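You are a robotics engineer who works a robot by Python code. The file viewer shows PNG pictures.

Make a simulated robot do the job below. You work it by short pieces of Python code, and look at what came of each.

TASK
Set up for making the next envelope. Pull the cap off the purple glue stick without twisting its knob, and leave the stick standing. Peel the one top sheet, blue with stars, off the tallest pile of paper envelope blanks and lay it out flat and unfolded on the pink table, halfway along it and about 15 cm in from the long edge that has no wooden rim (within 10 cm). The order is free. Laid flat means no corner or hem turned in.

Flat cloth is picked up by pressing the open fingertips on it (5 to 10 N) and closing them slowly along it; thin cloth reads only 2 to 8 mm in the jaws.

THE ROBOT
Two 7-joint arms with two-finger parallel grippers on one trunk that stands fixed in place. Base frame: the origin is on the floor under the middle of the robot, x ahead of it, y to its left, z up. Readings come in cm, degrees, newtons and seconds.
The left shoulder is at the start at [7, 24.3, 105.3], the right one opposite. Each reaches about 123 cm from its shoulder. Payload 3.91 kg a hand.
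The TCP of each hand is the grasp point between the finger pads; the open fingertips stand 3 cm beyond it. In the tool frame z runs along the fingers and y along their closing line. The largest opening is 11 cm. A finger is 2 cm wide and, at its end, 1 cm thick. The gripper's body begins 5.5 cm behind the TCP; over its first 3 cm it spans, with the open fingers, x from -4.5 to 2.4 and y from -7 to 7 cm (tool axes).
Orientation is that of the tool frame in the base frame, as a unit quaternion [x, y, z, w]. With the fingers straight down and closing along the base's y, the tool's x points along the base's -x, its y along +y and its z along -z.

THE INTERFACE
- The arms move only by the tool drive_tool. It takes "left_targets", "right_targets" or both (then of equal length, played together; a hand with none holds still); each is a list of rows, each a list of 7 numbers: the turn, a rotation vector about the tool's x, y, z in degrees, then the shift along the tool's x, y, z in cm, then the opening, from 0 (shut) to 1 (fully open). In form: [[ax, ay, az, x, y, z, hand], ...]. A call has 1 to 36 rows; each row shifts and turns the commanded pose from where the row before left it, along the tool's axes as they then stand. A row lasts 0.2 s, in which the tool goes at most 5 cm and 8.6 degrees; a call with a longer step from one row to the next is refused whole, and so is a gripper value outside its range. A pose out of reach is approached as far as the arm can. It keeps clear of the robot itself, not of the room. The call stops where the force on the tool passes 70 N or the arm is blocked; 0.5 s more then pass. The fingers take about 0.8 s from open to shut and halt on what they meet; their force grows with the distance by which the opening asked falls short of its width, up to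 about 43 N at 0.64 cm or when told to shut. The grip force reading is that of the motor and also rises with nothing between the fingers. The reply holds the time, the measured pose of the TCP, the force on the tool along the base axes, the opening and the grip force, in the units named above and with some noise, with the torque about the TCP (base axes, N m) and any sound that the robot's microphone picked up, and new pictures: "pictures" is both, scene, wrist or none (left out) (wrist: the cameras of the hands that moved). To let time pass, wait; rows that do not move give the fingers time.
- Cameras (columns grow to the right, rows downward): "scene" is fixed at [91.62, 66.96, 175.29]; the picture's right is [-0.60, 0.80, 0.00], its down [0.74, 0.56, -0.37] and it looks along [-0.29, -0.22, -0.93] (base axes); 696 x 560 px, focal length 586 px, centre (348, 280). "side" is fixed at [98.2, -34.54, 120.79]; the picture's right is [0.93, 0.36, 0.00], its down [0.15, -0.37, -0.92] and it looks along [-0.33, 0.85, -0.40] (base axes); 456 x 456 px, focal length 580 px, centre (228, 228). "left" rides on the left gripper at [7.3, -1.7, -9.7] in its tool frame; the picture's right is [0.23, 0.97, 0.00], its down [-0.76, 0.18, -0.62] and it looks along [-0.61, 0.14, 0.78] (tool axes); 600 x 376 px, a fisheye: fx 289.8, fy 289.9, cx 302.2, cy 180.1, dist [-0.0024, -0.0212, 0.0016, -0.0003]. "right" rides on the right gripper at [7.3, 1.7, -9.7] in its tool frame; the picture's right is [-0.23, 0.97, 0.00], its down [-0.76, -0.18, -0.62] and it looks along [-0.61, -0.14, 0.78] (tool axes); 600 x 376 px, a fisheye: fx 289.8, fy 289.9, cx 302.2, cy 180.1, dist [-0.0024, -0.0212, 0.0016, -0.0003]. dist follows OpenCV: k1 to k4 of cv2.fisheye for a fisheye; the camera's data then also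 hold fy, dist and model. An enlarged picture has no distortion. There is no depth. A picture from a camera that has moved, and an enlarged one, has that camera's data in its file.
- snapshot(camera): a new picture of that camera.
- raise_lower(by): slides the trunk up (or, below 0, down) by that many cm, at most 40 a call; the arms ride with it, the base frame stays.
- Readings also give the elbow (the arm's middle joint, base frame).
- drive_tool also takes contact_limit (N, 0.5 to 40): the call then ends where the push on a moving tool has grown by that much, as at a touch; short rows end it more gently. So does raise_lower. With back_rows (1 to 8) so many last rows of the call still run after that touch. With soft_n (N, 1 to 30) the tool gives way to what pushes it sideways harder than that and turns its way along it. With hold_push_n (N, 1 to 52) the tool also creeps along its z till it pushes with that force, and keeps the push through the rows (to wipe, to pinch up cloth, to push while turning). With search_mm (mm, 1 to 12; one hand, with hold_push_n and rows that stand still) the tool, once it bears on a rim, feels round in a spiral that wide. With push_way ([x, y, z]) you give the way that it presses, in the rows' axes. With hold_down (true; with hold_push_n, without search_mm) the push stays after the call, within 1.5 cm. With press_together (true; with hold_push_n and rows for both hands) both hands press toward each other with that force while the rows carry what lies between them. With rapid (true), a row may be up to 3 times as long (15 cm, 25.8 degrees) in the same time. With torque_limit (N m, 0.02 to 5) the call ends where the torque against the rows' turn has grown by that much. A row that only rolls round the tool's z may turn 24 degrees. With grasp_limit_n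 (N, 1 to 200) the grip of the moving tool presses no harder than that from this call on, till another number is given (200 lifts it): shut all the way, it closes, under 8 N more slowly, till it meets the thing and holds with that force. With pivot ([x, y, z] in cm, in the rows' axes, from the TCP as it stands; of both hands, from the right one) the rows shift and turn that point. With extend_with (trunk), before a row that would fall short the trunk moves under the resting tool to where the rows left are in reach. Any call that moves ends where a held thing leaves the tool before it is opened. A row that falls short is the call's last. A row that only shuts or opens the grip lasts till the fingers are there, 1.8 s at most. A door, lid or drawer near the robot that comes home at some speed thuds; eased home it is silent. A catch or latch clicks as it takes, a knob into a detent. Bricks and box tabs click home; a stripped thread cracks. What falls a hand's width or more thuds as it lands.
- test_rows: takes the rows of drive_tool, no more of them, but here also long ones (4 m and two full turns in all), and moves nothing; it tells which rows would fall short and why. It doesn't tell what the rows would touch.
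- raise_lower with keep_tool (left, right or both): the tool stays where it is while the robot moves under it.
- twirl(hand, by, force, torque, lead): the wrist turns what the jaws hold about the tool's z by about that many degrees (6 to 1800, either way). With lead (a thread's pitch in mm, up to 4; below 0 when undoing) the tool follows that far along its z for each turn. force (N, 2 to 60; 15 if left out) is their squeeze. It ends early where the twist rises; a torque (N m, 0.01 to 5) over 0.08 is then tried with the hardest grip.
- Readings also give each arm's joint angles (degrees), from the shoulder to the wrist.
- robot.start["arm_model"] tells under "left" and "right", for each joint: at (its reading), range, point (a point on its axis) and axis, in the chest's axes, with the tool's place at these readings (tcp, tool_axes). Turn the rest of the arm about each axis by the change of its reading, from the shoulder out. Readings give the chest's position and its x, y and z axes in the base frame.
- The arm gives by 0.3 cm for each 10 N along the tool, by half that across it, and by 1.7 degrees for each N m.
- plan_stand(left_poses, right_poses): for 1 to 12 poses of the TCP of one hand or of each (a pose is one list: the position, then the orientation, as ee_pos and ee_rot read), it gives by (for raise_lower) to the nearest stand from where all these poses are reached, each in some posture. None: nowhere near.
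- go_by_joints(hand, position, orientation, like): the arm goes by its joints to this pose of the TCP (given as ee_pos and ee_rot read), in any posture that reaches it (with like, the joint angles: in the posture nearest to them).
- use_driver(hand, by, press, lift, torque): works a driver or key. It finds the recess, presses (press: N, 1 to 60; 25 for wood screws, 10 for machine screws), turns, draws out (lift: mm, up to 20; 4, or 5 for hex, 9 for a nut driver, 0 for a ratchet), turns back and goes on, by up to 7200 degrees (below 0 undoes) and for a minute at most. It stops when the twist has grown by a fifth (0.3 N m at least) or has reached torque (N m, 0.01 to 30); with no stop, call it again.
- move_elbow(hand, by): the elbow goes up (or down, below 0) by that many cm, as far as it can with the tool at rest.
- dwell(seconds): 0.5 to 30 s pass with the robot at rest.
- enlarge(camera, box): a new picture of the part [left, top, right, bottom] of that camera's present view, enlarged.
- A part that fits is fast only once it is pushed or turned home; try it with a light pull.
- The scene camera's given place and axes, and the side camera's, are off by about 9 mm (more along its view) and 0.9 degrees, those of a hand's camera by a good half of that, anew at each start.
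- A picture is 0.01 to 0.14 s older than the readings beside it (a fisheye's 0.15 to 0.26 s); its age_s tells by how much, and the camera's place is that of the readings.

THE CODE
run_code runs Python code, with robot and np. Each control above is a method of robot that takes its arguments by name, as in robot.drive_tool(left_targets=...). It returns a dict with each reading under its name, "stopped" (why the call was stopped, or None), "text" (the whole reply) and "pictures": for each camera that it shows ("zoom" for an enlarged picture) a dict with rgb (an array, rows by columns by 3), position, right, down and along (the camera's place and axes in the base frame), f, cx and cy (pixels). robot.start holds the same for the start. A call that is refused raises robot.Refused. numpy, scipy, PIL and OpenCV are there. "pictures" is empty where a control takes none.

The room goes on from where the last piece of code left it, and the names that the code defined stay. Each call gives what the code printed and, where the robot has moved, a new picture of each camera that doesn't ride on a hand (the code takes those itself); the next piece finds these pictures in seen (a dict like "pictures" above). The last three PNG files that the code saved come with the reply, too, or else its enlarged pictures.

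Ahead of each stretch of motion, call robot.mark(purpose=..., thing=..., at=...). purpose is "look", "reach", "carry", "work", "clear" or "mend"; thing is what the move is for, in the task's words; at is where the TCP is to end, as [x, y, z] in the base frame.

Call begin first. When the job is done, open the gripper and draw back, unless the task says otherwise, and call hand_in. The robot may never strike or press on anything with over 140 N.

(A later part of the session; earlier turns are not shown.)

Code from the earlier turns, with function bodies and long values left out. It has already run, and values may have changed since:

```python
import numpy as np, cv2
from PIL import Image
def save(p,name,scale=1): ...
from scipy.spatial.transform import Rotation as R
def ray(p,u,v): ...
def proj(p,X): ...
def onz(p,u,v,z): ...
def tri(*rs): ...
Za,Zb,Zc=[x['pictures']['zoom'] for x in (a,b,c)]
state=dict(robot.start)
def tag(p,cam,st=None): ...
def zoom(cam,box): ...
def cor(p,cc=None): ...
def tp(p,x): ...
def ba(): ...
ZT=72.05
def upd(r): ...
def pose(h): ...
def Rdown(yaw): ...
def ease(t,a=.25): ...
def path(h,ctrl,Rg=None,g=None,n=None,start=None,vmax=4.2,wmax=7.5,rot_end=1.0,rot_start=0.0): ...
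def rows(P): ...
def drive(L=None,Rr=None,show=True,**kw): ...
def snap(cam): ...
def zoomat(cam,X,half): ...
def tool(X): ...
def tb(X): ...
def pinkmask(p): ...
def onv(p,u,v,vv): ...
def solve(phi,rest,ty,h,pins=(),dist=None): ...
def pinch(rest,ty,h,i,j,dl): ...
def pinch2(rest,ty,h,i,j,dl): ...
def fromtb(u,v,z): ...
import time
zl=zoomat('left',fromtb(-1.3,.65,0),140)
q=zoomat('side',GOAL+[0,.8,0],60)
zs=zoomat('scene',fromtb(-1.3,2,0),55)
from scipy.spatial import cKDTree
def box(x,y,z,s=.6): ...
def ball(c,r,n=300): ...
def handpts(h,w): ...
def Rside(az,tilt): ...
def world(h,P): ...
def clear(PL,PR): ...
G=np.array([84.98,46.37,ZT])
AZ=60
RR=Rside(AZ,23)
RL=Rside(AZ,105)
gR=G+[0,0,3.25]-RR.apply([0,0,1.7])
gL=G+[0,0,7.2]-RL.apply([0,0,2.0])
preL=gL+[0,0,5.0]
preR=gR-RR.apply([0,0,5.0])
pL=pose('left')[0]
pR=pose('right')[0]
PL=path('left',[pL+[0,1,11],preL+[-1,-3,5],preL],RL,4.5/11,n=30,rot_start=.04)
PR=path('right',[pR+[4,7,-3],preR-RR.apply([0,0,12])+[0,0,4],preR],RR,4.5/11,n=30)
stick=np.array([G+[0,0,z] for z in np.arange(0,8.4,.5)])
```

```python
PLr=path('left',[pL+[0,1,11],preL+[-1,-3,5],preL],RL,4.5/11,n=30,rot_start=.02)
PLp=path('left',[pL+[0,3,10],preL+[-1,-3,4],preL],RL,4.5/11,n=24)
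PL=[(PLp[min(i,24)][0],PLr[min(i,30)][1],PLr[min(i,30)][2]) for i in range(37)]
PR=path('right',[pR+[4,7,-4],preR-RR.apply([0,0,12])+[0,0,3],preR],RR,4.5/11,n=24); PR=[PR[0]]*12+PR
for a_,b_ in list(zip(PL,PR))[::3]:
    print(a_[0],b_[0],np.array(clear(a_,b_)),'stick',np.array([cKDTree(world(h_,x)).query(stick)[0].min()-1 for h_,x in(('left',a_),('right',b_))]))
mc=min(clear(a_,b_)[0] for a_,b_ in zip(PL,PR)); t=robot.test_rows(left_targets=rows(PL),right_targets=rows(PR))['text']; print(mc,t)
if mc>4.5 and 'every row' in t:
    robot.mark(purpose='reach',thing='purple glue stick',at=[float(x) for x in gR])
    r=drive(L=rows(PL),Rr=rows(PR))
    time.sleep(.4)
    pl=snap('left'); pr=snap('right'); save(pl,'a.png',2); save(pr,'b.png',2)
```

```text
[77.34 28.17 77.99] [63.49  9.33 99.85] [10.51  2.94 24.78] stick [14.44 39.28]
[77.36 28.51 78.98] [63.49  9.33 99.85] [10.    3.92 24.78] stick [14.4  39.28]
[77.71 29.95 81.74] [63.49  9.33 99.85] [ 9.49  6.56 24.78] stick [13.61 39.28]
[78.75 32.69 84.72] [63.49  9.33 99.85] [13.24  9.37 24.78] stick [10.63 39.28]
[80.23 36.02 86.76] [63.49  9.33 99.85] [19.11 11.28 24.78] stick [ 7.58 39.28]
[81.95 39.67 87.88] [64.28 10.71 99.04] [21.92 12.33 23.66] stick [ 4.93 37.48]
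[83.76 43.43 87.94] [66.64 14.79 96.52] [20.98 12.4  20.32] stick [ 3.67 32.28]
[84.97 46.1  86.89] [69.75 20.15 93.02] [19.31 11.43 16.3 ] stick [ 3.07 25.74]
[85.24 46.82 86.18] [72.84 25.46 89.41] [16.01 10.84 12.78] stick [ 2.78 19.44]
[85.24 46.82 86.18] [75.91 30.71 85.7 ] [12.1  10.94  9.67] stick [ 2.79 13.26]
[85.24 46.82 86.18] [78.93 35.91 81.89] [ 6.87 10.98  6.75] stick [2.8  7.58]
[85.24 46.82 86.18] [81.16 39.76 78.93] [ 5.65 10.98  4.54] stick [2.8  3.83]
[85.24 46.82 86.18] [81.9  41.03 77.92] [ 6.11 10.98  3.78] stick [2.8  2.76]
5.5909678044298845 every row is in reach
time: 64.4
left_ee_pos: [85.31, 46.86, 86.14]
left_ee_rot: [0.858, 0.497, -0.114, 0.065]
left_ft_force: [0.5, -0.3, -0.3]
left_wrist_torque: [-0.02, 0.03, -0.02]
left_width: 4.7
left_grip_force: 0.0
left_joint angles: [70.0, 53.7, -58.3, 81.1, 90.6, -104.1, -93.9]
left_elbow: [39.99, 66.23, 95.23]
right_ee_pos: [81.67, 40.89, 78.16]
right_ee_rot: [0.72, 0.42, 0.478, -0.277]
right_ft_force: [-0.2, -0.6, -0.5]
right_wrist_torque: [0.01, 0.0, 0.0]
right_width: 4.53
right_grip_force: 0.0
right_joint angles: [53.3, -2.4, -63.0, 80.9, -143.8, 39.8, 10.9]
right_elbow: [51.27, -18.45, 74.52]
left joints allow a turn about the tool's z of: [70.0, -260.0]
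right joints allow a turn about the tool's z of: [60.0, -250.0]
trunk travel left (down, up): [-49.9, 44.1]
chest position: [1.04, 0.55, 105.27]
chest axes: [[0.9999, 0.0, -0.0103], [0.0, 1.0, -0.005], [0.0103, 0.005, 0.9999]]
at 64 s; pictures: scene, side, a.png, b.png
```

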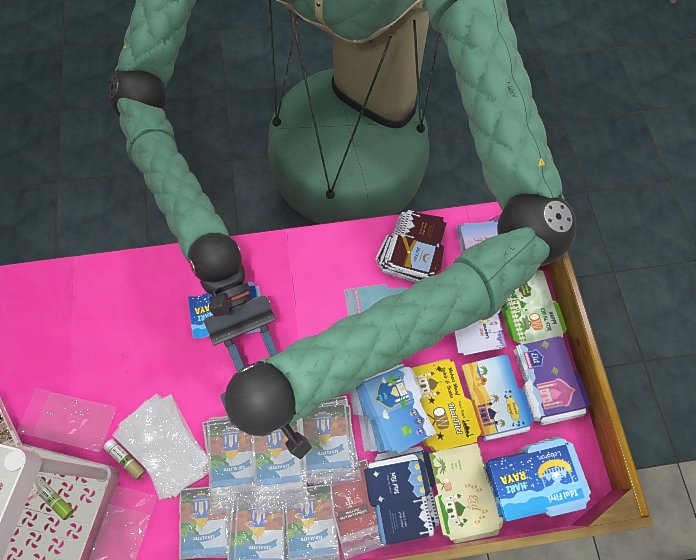

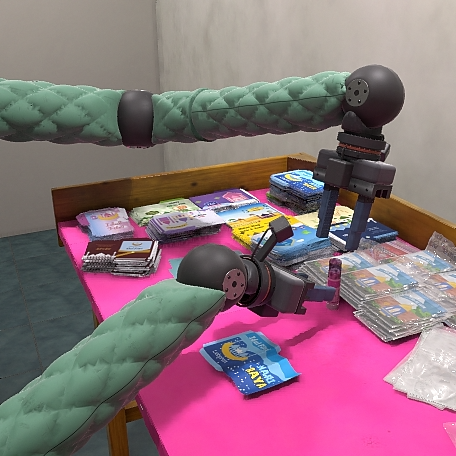

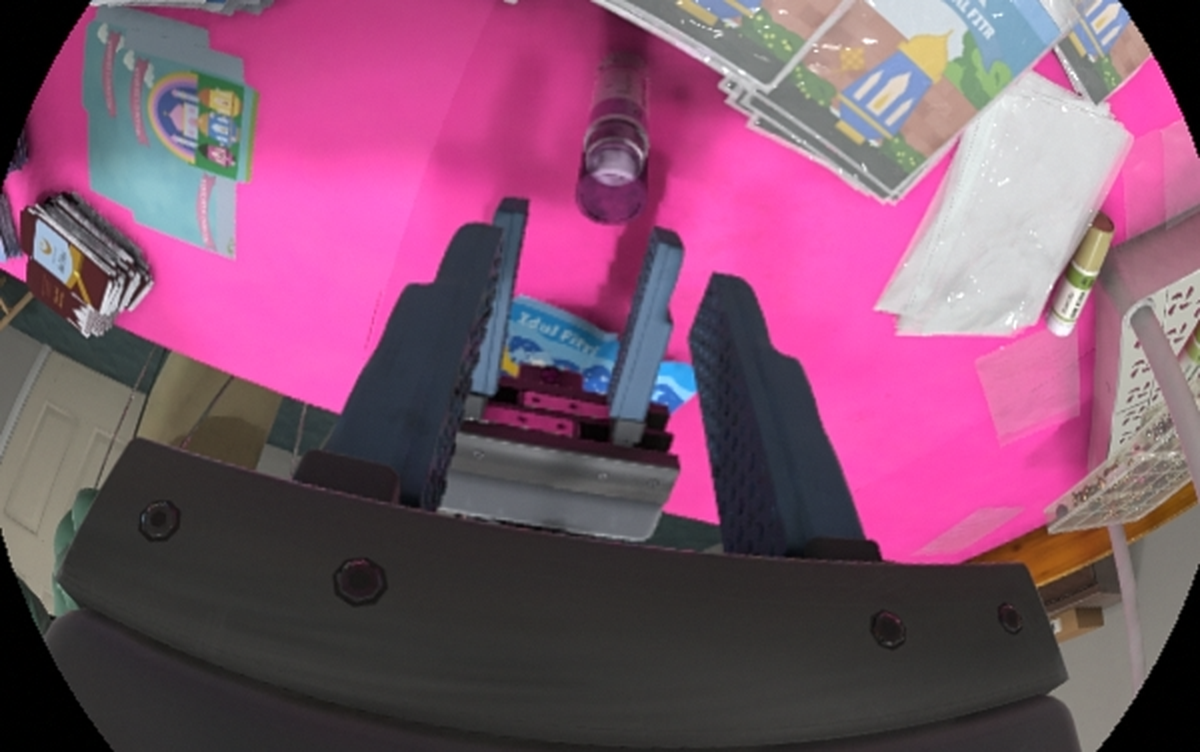

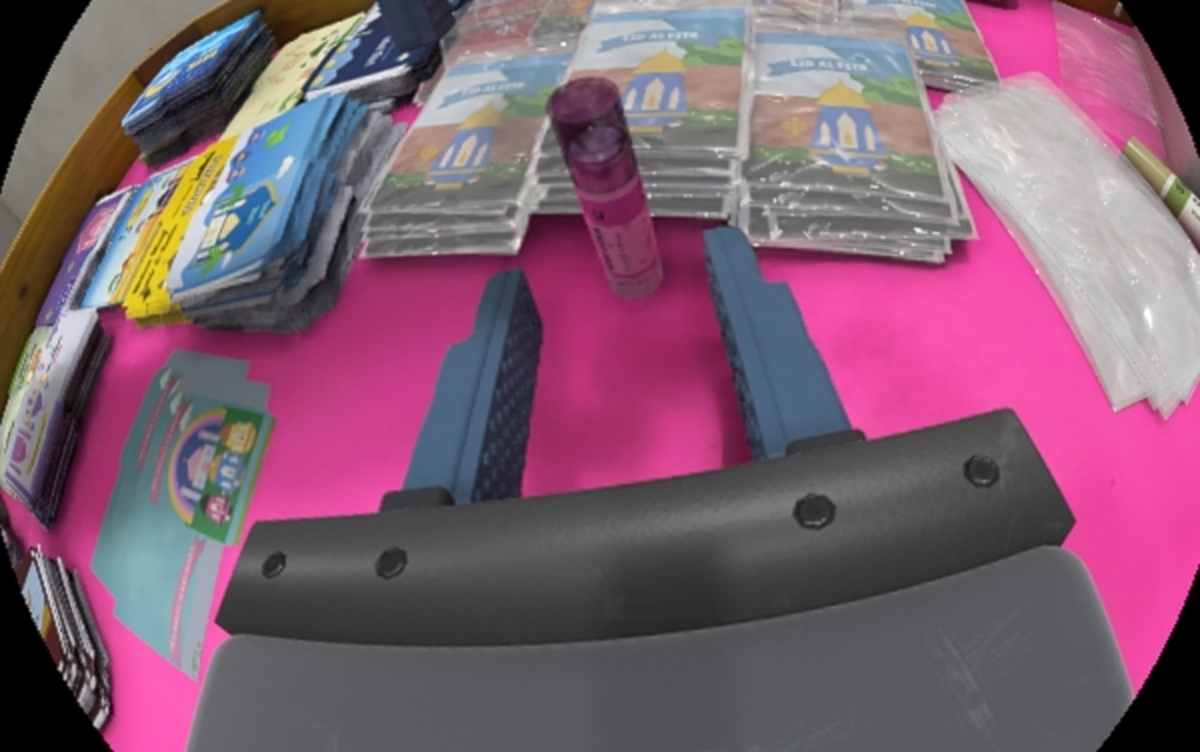

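```python
s_=robot.snapshot(camera='right'); print([k for k in s_])
if 'right_ee_pos' in s_: upd(s_)
else: upd(robot.dwell(seconds=.5))
print(state['left_ee_pos'],state['right_ee_pos'],preL,preR,state['left_width'],state['right_width'])
def overlay(pz,G,name,zs=(0,.95,5.3,8.23),rad=.98,sc=1.5):
    im=cv2.resize(pz['rgb'],None,fx=sc,fy=sc,interpolation=cv2.INTER_CUBIC).copy()
    for z_ in zs:
        for t in np.linspace(0,2*np.pi,24,endpoint=False):
            u,v=proj(cor(pz),G+[rad*np.cos(t),rad*np.sin(t),z_])*sc; cv2.circle(im,(int(u),int(v)),1,(0,255,0),-1)
    Image.fromarray(im).save(name)
hl=zoomat('left',G+[0,0,5],65); hr=zoomat('right',G+[0,0,4.5],75)
overlay(hl,G,'a.png'); overlay(hr,G,'b.png'); overlay(Zc,G,'c.png',sc=2)
```

```text
['stopped', 'text', 'taken', 'pictures']
[85.32, 46.86, 86.13] [81.67, 40.91, 78.16] [85.24 46.82 86.18] [81.9  41.03 77.92] 4.7 4.53
at 65 s; pictures: scene, side, a.png, b.png, c.png
```

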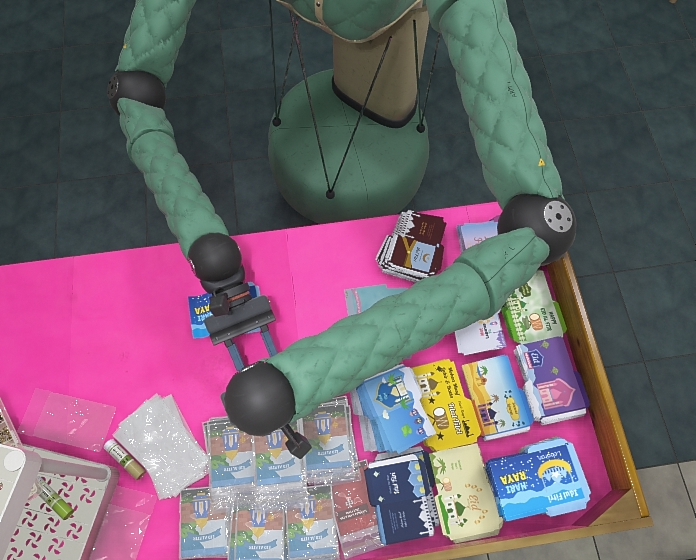

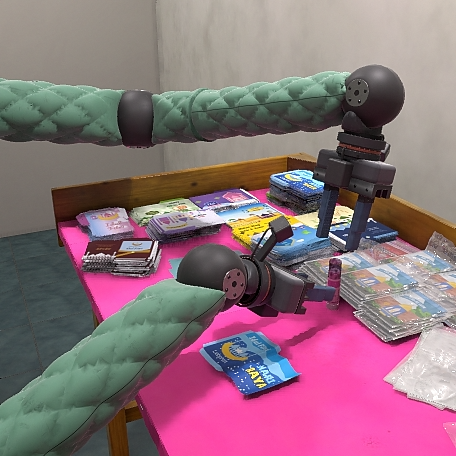

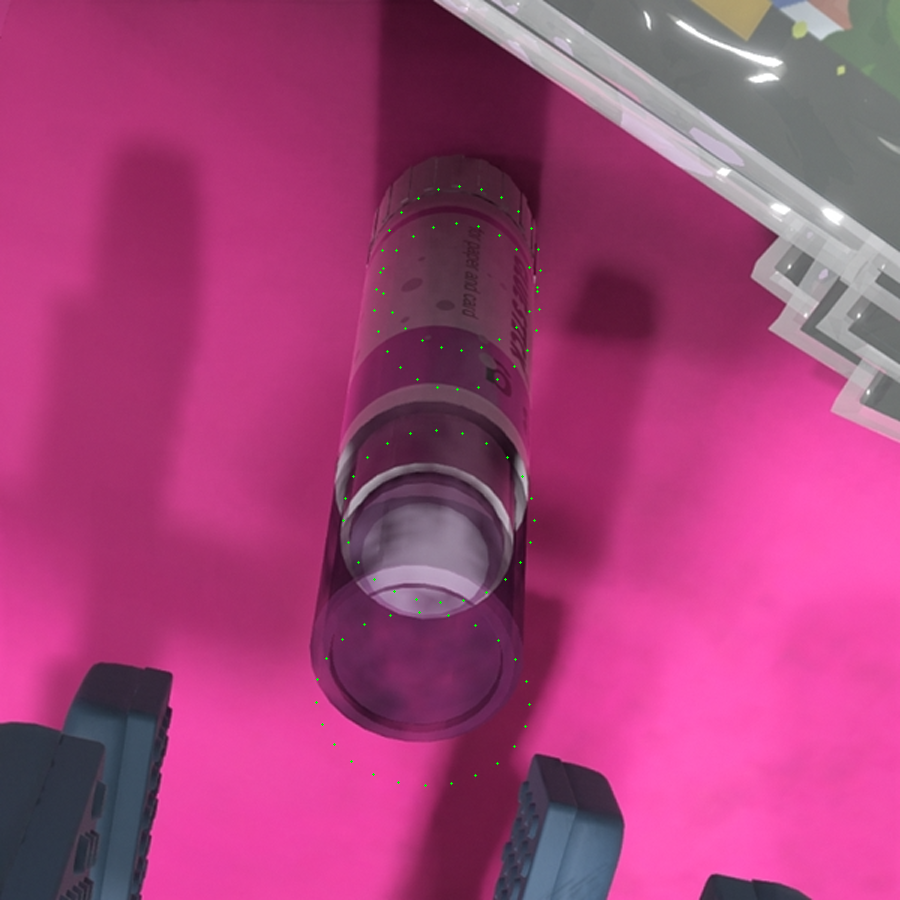

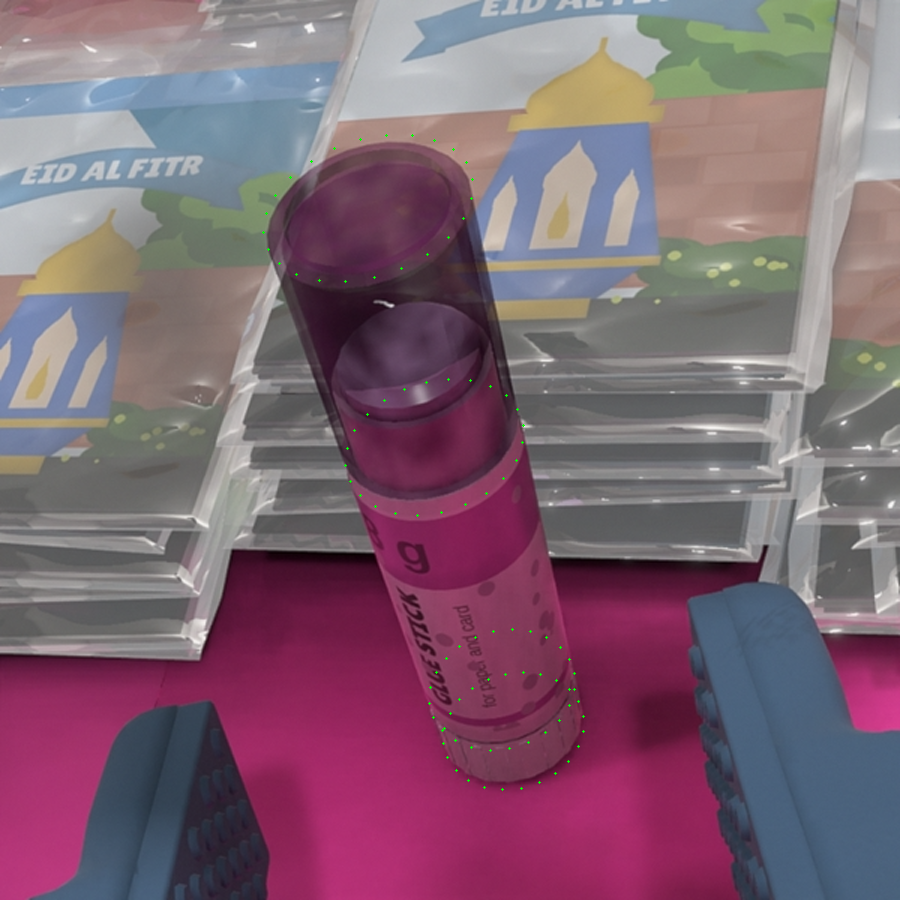

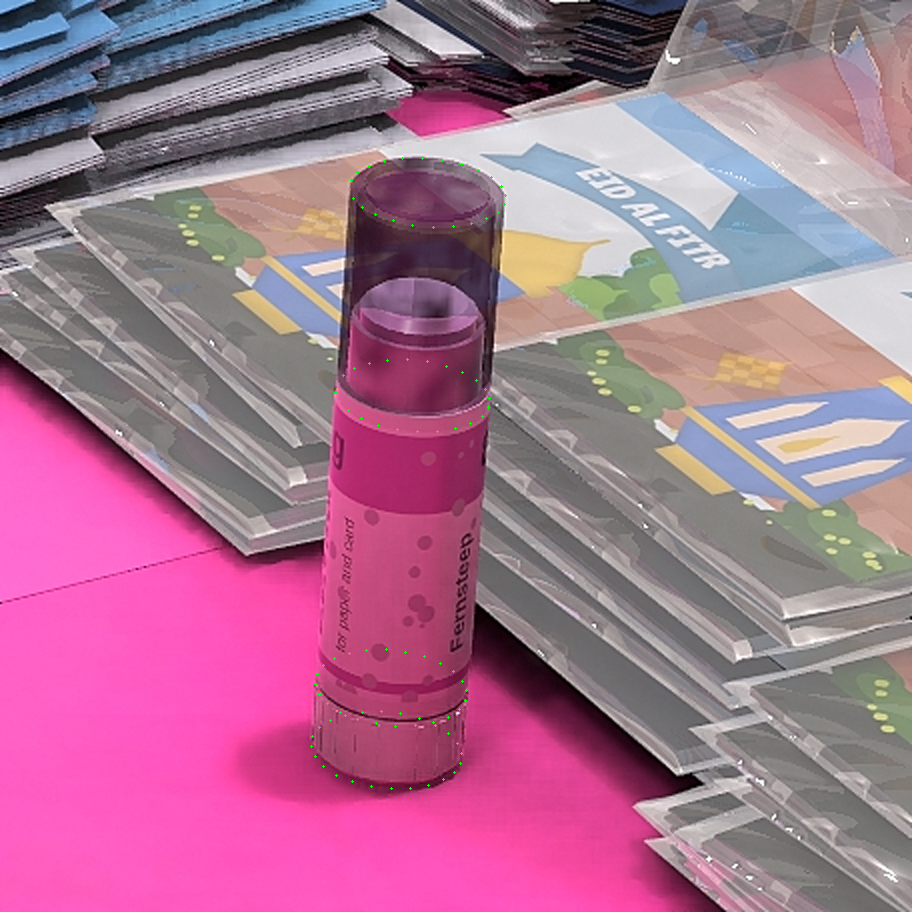

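```python
G=G+np.array([.03,.1,0])
gR=G+[0,0,3.25]-RR.apply([0,0,1.7]); gL=G+[.04,.07,7.3]-RL.apply([0,0,2.0])
PL=path('left',[gL],RL,3.4/11,n=7); PR=path('right',[gR],RR,3.4/11,n=7)
robot.mark(purpose='reach',thing='purple glue stick and its cap',at=[float(x) for x in gR])
Lr,Rr_=rows(PL),rows(PR)
r=drive(L=Lr+[[0]*6+[3.4/11]],Rr=Rr_+[[0]*6+[3.4/11]])
print('err L',RL.inv().apply(pose('left')[0]-gL),'err R',RR.inv().apply(pose('right')[0]-gR))
hl=zoomat('left',G+[0,0,6],80); hr=zoomat('right',G+[0,0,4.5],100); q=zoomat('side',G+[0,0,5],55)
overlay(hl,G,'a.png'); overlay(hr,G,'b.png'); overlay(q,G,'c.png',sc=2)
```

```text
time: 66.9
left_ee_pos: [85.13, 46.97, 81.52]
left_ee_rot: [0.858, 0.498, -0.112, 0.065]
left_ft_force: [-0.4, 0.6, 0.6]
left_wrist_torque: [-0.01, 0.0, 0.0]
left_width: 3.48
left_grip_force: 0.1
left_joint angles: [67.8, 54.1, -60.1, 80.9, 89.8, -100.3, -95.1]
left_elbow: [39.54, 66.33, 94.06]
right_ee_pos: [84.6, 45.04, 75.93]
right_ee_rot: [0.723, 0.416, 0.478, -0.274]
right_ft_force: [-1.3, 0.4, 0.3]
right_wrist_torque: [0.02, -0.01, 0.01]
right_width: 3.5
right_grip_force: 0.1
right_joint angles: [55.1, -7.2, -64.4, 71.1, -142.4, 35.3, 8.9]
right_elbow: [51.56, -14.15, 76.3]
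left joints allow a turn about the tool's z of: [70.0, -260.0]
right joints allow a turn about the tool's z of: [50.0, -250.0]
trunk travel left (down, up): [-49.9, 44.1]
chest position: [1.07, 0.55, 105.28]
chest axes: [[0.9999, 0.0, -0.0103], [0.0, 1.0, -0.0053], [0.0103, 0.0053, 0.9999]]
err L [-0.16 -0.15 -0.2 ] err R [0.02 0.36 0.13]
at 67 s; pictures: scene, side, a.png, b.png, c.png
```

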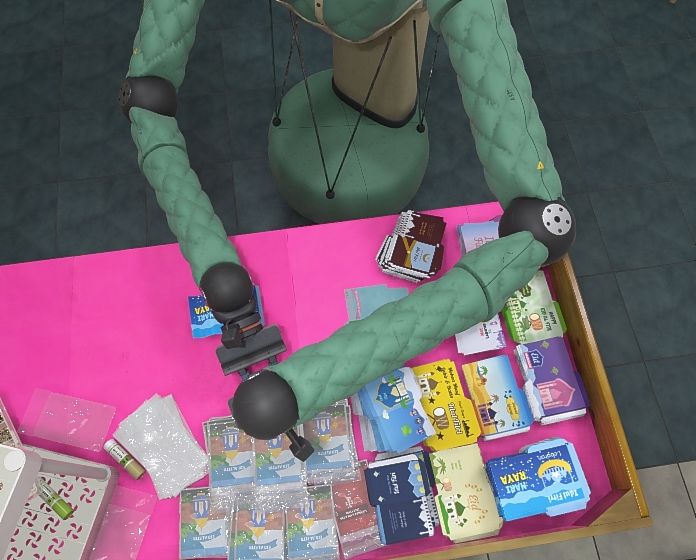

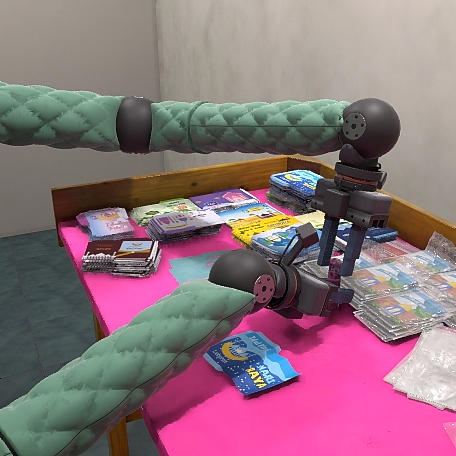

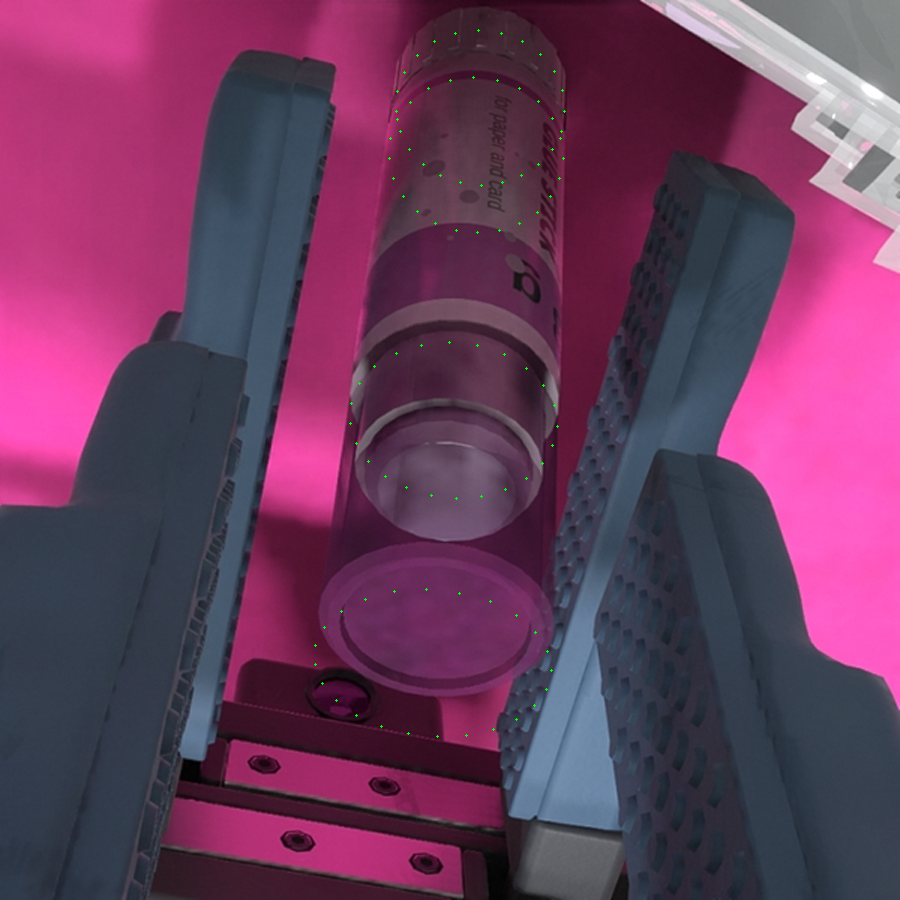

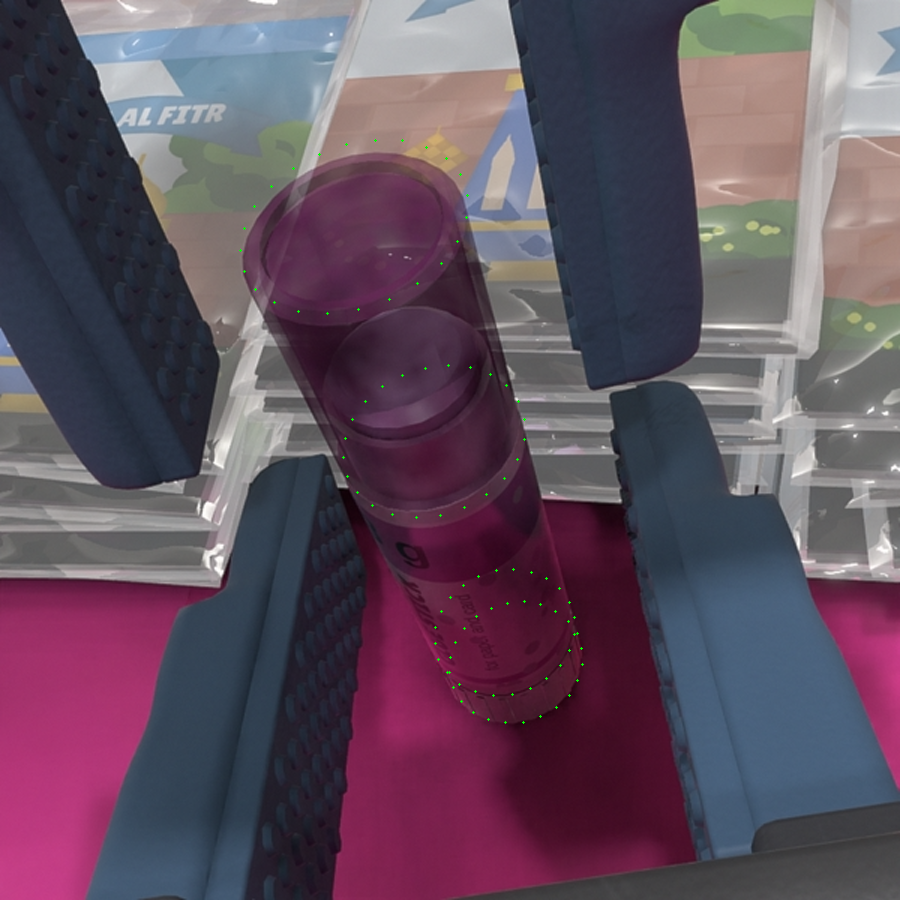

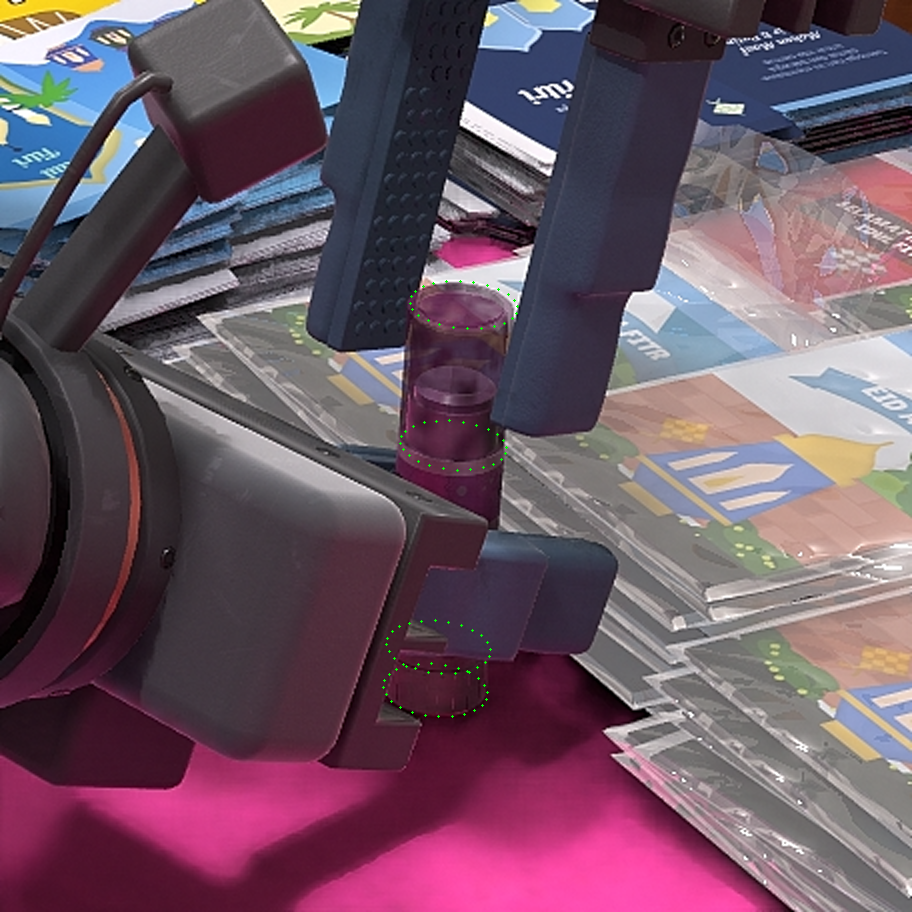

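```python
r=drive(L=[[0,0,0,.1,.09,.11,3.0/11]]*2+[[0]*6+[3.0/11]],Rr=[[0,0,0,0,-.18,0,3.0/11]]*2+[[0]*6+[3.0/11]],show=False,grasp_limit_n=30)
eL=RL.inv().apply(pose('left')[0]-gL); eR=RR.inv().apply(pose('right')[0]-gR); print(eL,eR)
if abs(eR[1])<.2:
    r=drive(Rr=[[0,0,0,0,float(-eR[1]*.7),0,2.6/11],[0,0,0,0,0,0,2.25/11],[0,0,0,0,0,0,1.9/11],[0,0,0,0,0,0,1.5/11]]+[[0,0,0,0,0,0,0]]*3,grasp_limit_n=30)
    print(RR.inv().apply(pose('right')[0]-gR))
hr=zoomat('right',G+[0,0,4.5],100); q=zoomat('side',G+[0,0,5],55)
overlay(hr,G,'b.png'); overlay(q,G,'c.png',sc=2)
```

```text
[0.19 0.17 0.15] [-0.03 -0.26 -0.01]
at 68 s; pictures: scene, side, b.png, c.png
```

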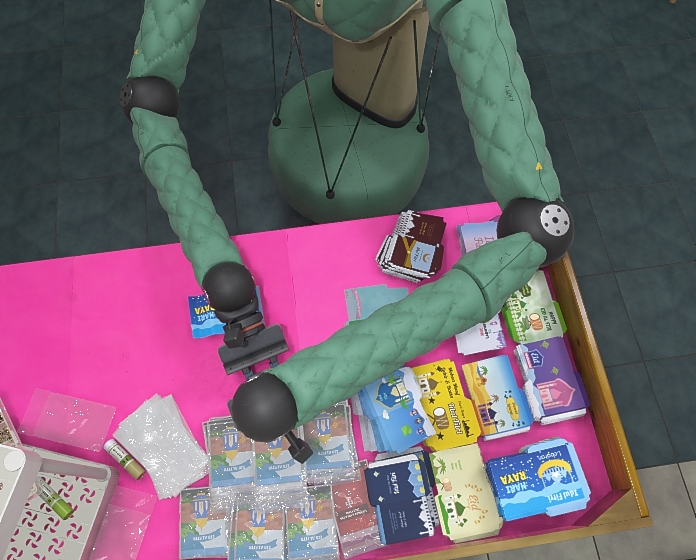

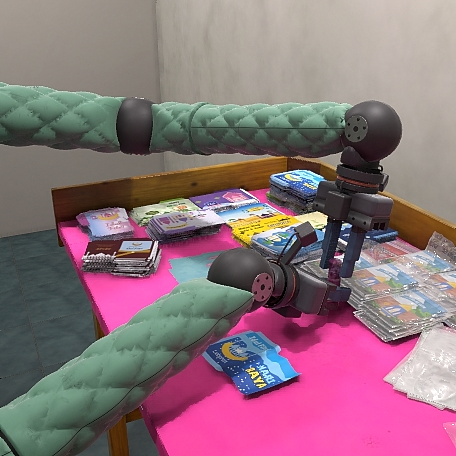

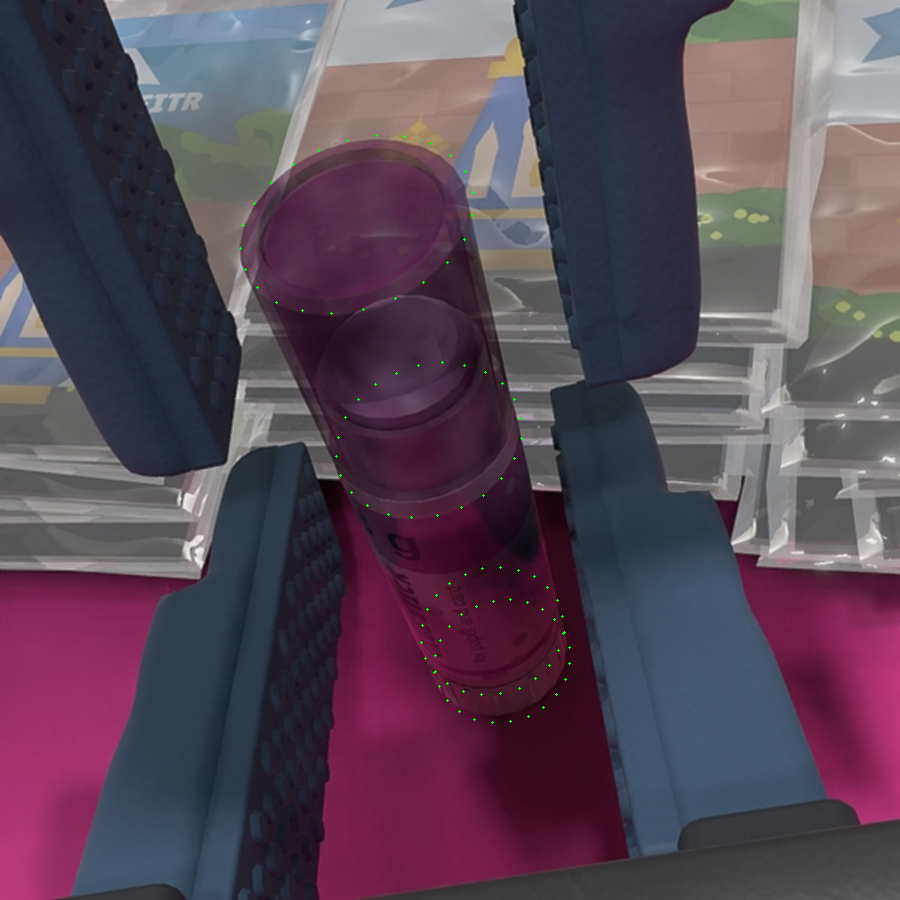

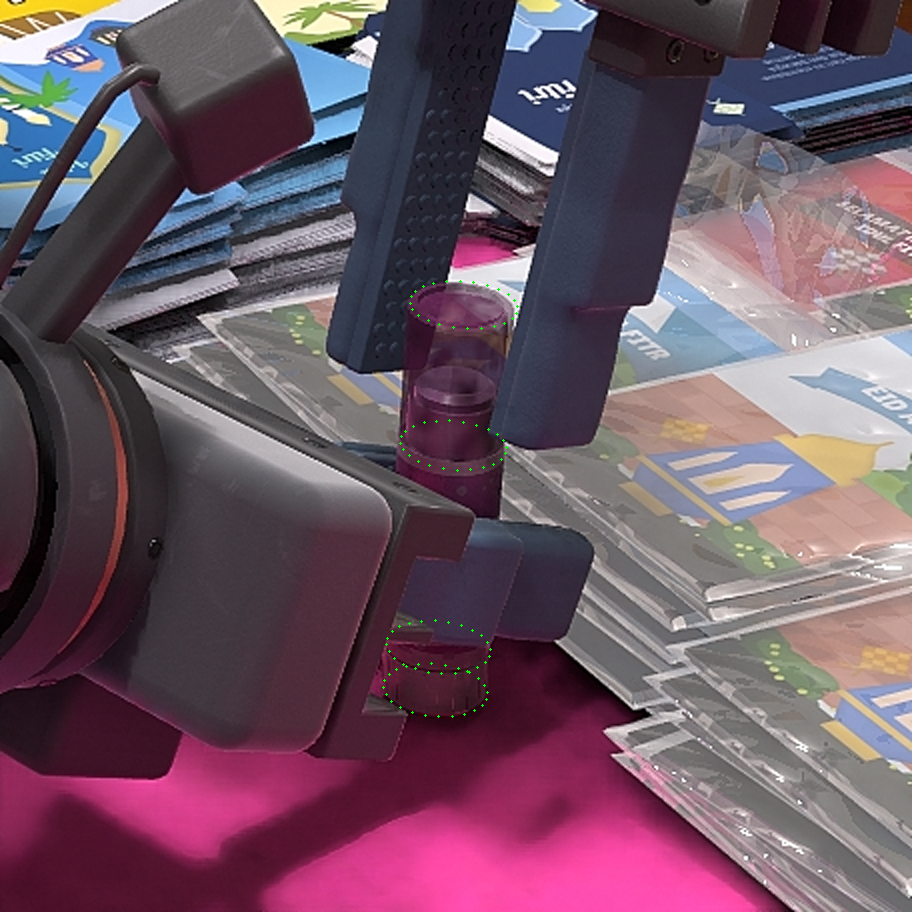

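```python
r=drive(Rr=[[0,0,0,0,.09,0,3.0/11],[0,0,0,0,.09,0,2.65/11],[0,0,0,0,0,0,2.65/11],[0,0,0,0,0,0,2.3/11],[0,0,0,0,0,0,1.95/11],[0,0,0,0,0,0,1.55/11]]+[[0,0,0,0,0,0,0]]*3,grasp_limit_n=30)
print(RL.inv().apply(pose('left')[0]-gL),RR.inv().apply(pose('right')[0]-gR))
hl=zoomat('left',G+[0,0,6],80); hr=zoomat('right',G+[0,0,4.5],100); q=zoomat('side',G+[0,0,5],55)
overlay(hl,G,'a.png'); overlay(hr,G,'b.png'); overlay(q,G,'c.png',sc=2)
```

```text
time: 69.7
left_ee_pos: [85.51, 47.05, 81.12]
left_ee_rot: [0.86, 0.493, -0.113, 0.063]
left_ft_force: [0.7, 0.4, -0.4]
left_mean force: [0.03, 0.29, 0.02]
left_wrist_torque: [0.0, 0.0, 0.0]
left_width: 2.99
left_grip_force: 0.0
left_joint angles: [67.7, 53.8, -60.2, 80.4, 89.7, -100.3, -95.9]
left_elbow: [39.6, 65.93, 94.11]
right_ee_pos: [84.24, 45.21, 75.94]
right_ee_rot: [0.722, 0.415, 0.48, -0.274]
right_ft_force: [0.7, -0.5, 0.9]
right_mean force: [0.15, -0.02, 0.21]
right_wrist_torque: [0.0, 0.0, 0.0]
right_width: 1.79
right_grip_force: 24.7
right_joint angles: [54.9, -7.3, -64.3, 71.3, -142.9, 35.4, 9.1]
right_elbow: [51.42, -13.86, 75.93]
right joints allow a turn about the tool's z of: [50.0, -250.0]
trunk travel left (down, up): [-49.9, 44.1]
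chest position: [1.07, 0.56, 105.28]
chest axes: [[0.9999, -0.0001, -0.0103], [0.0, 1.0, -0.0054], [0.0103, 0.0054, 0.9999]]
[0.19 0.14 0.12] [ 0.01 -0.04  0.09]
at 70 s; pictures: scene, side, a.png, b.png, c.png
```

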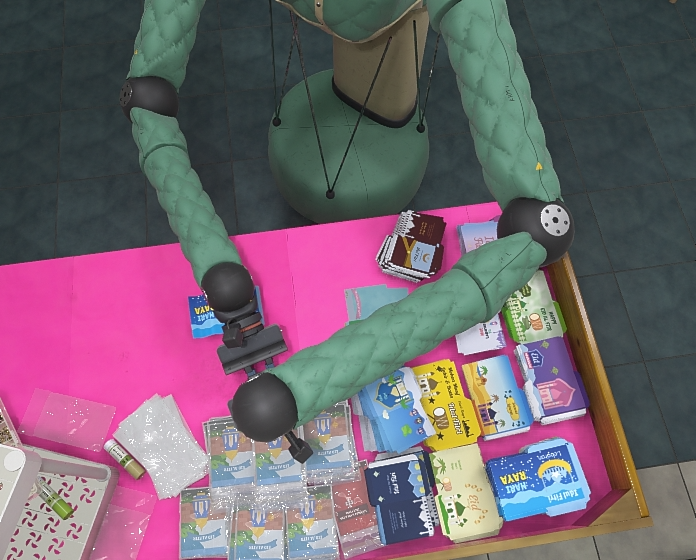

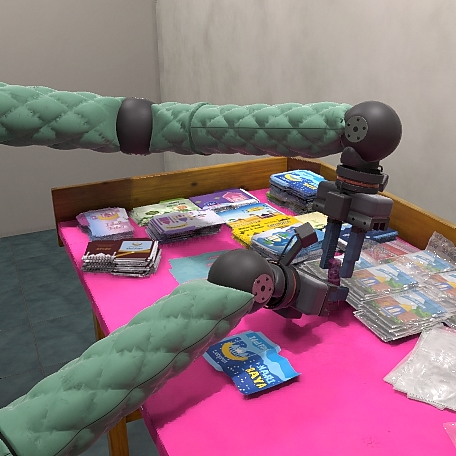

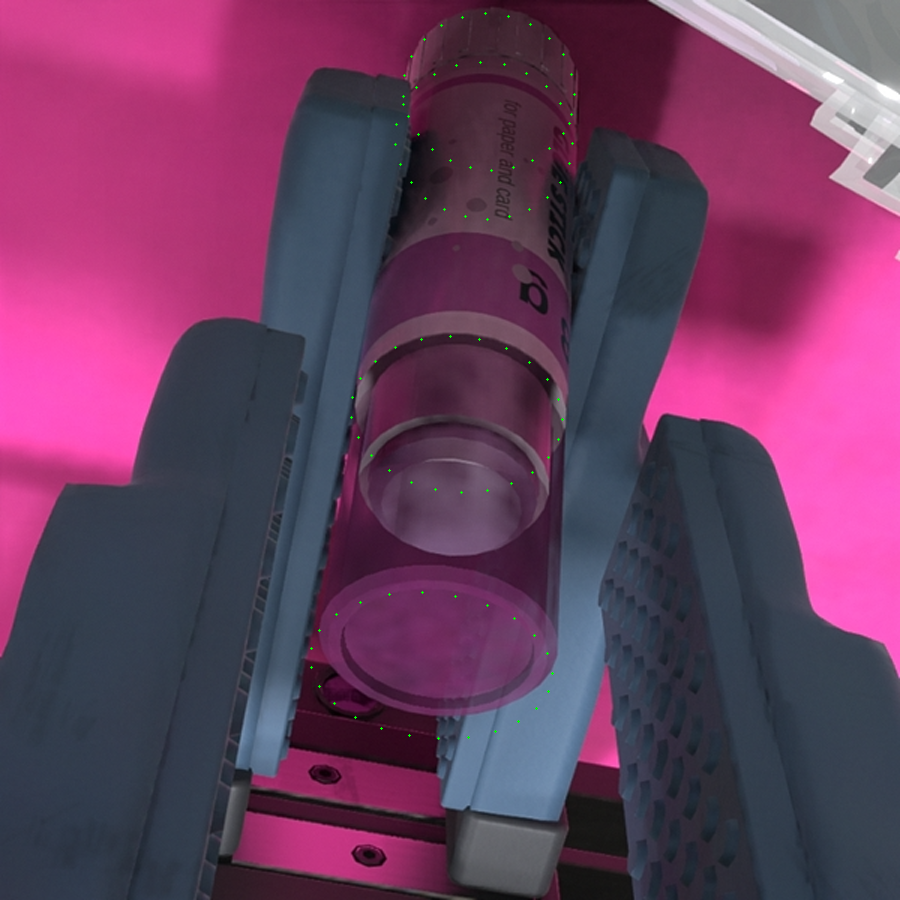

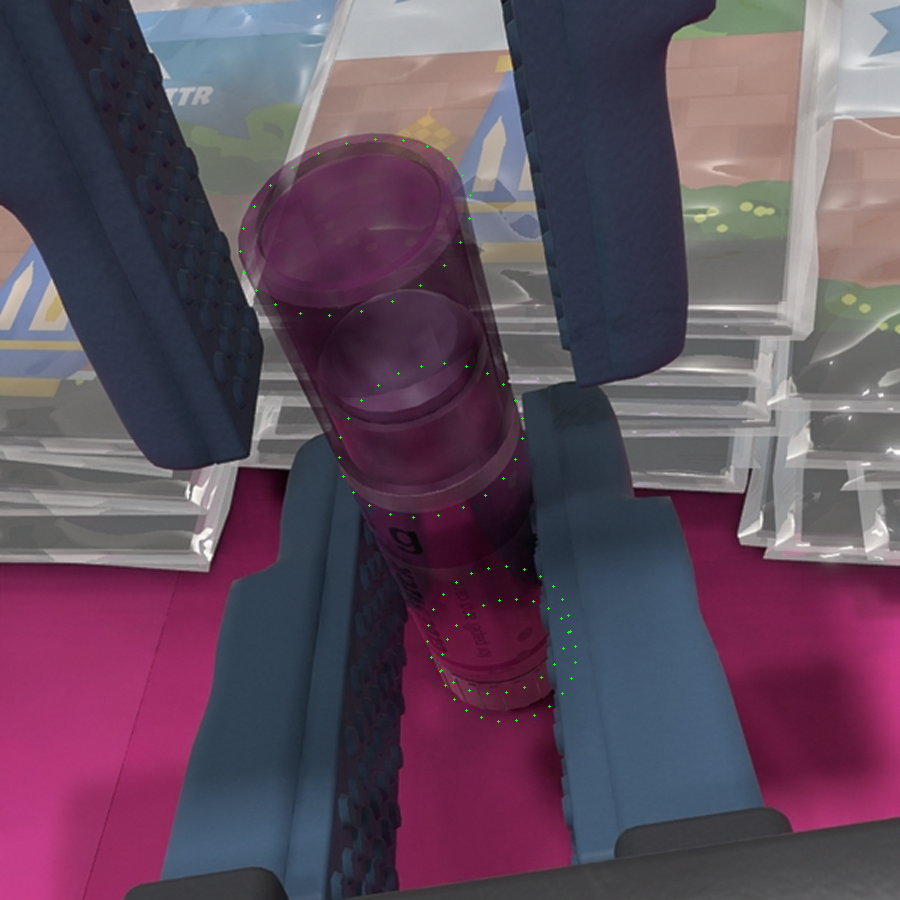

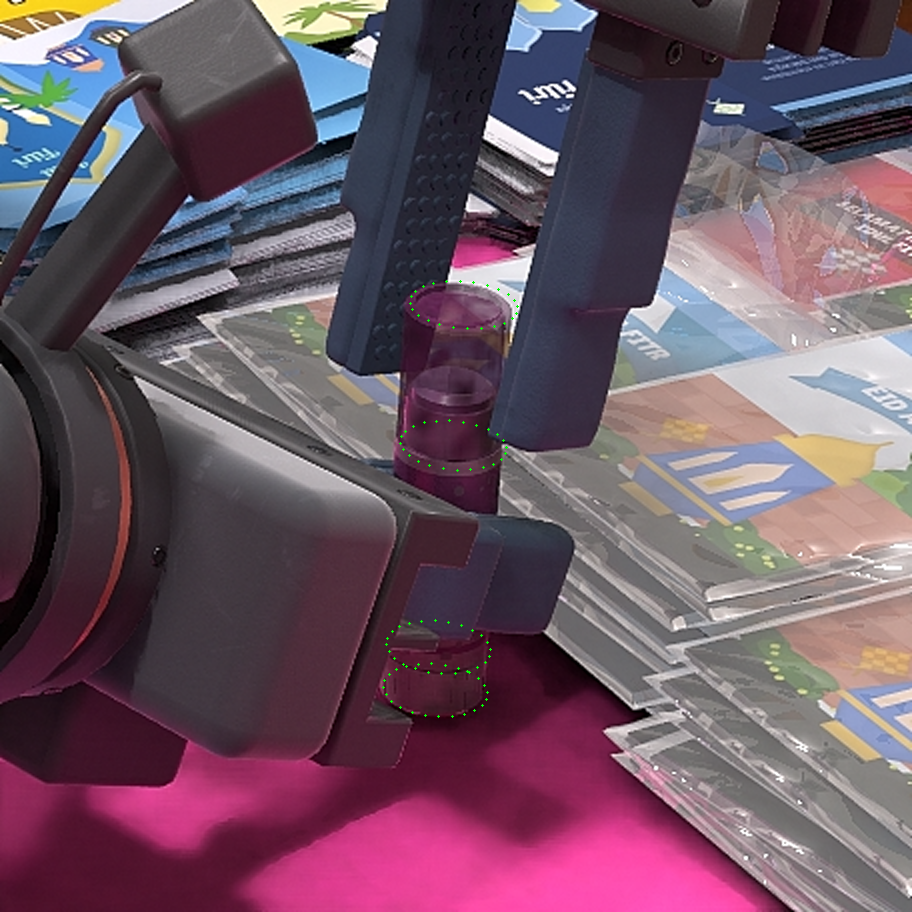

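```python
robot.mark(purpose='reach',thing='cap of the purple glue stick',at=[float(x) for x in gL])
r=drive(L=[[0,0,0,-.1,-.055,-.04,3.0/11],[0,0,0,-.1,-.055,-.04,2.65/11],[0,0,0,0,0,0,2.3/11],[0,0,0,0,0,0,1.95/11],[0,0,0,0,0,0,1.55/11]]+[[0,0,0,0,0,0,0]]*4,grasp_limit_n=28)
print(RL.inv().apply(pose('left')[0]-gL),RR.inv().apply(pose('right')[0]-gR))
hr=zoomat('right',G+[0,0,4.5],100); q=zoomat('side',G+[0,0,5],55)
overlay(hr,G,'b.png'); overlay(q,G,'c.png',sc=2)
```

```text
time: 71.9
left_ee_pos: [85.15, 46.92, 81.08]
left_ee_rot: [0.86, 0.494, -0.11, 0.065]
left_ft_force: [1.8, -0.4, -0.3]
left_mean force: [1.39, -0.52, 0.13]
left_wrist_torque: [0.04, -0.05, 0.02]
left_width: 1.83
left_grip_force: 25.3
left_joint angles: [67.5, 54.1, -60.1, 81.2, 89.6, -100.1, -95.5]
left_elbow: [39.21, 66.01, 94.07]
right_ee_pos: [84.19, 45.21, 75.95]
right_ee_rot: [0.722, 0.417, 0.479, -0.274]
right_ft_force: [-1.9, 0.3, 0.5]
right_mean force: [-1.63, 0.16, 0.18]
right_wrist_torque: [-0.09, -0.1, 0.08]
right_width: 1.79
right_grip_force: 24.7
right_joint angles: [54.9, -7.3, -64.3, 71.3, -143.0, 35.4, 9.1]
right_elbow: [51.42, -13.86, 75.93]
left joints allow a turn about the tool's z of: [70.0, -260.0]
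trunk travel left (down, up): [-49.9, 44.1]
chest position: [1.07, 0.56, 105.28]
chest axes: [[0.9999, -0.0001, -0.0103], [0.0, 1.0, -0.0054], [0.0103, 0.0054, 0.9999]]
[-0.08 -0.1   0.23] [ 0.01 -0.08  0.06]
at 72 s; pictures: scene, side, b.png, c.png
```

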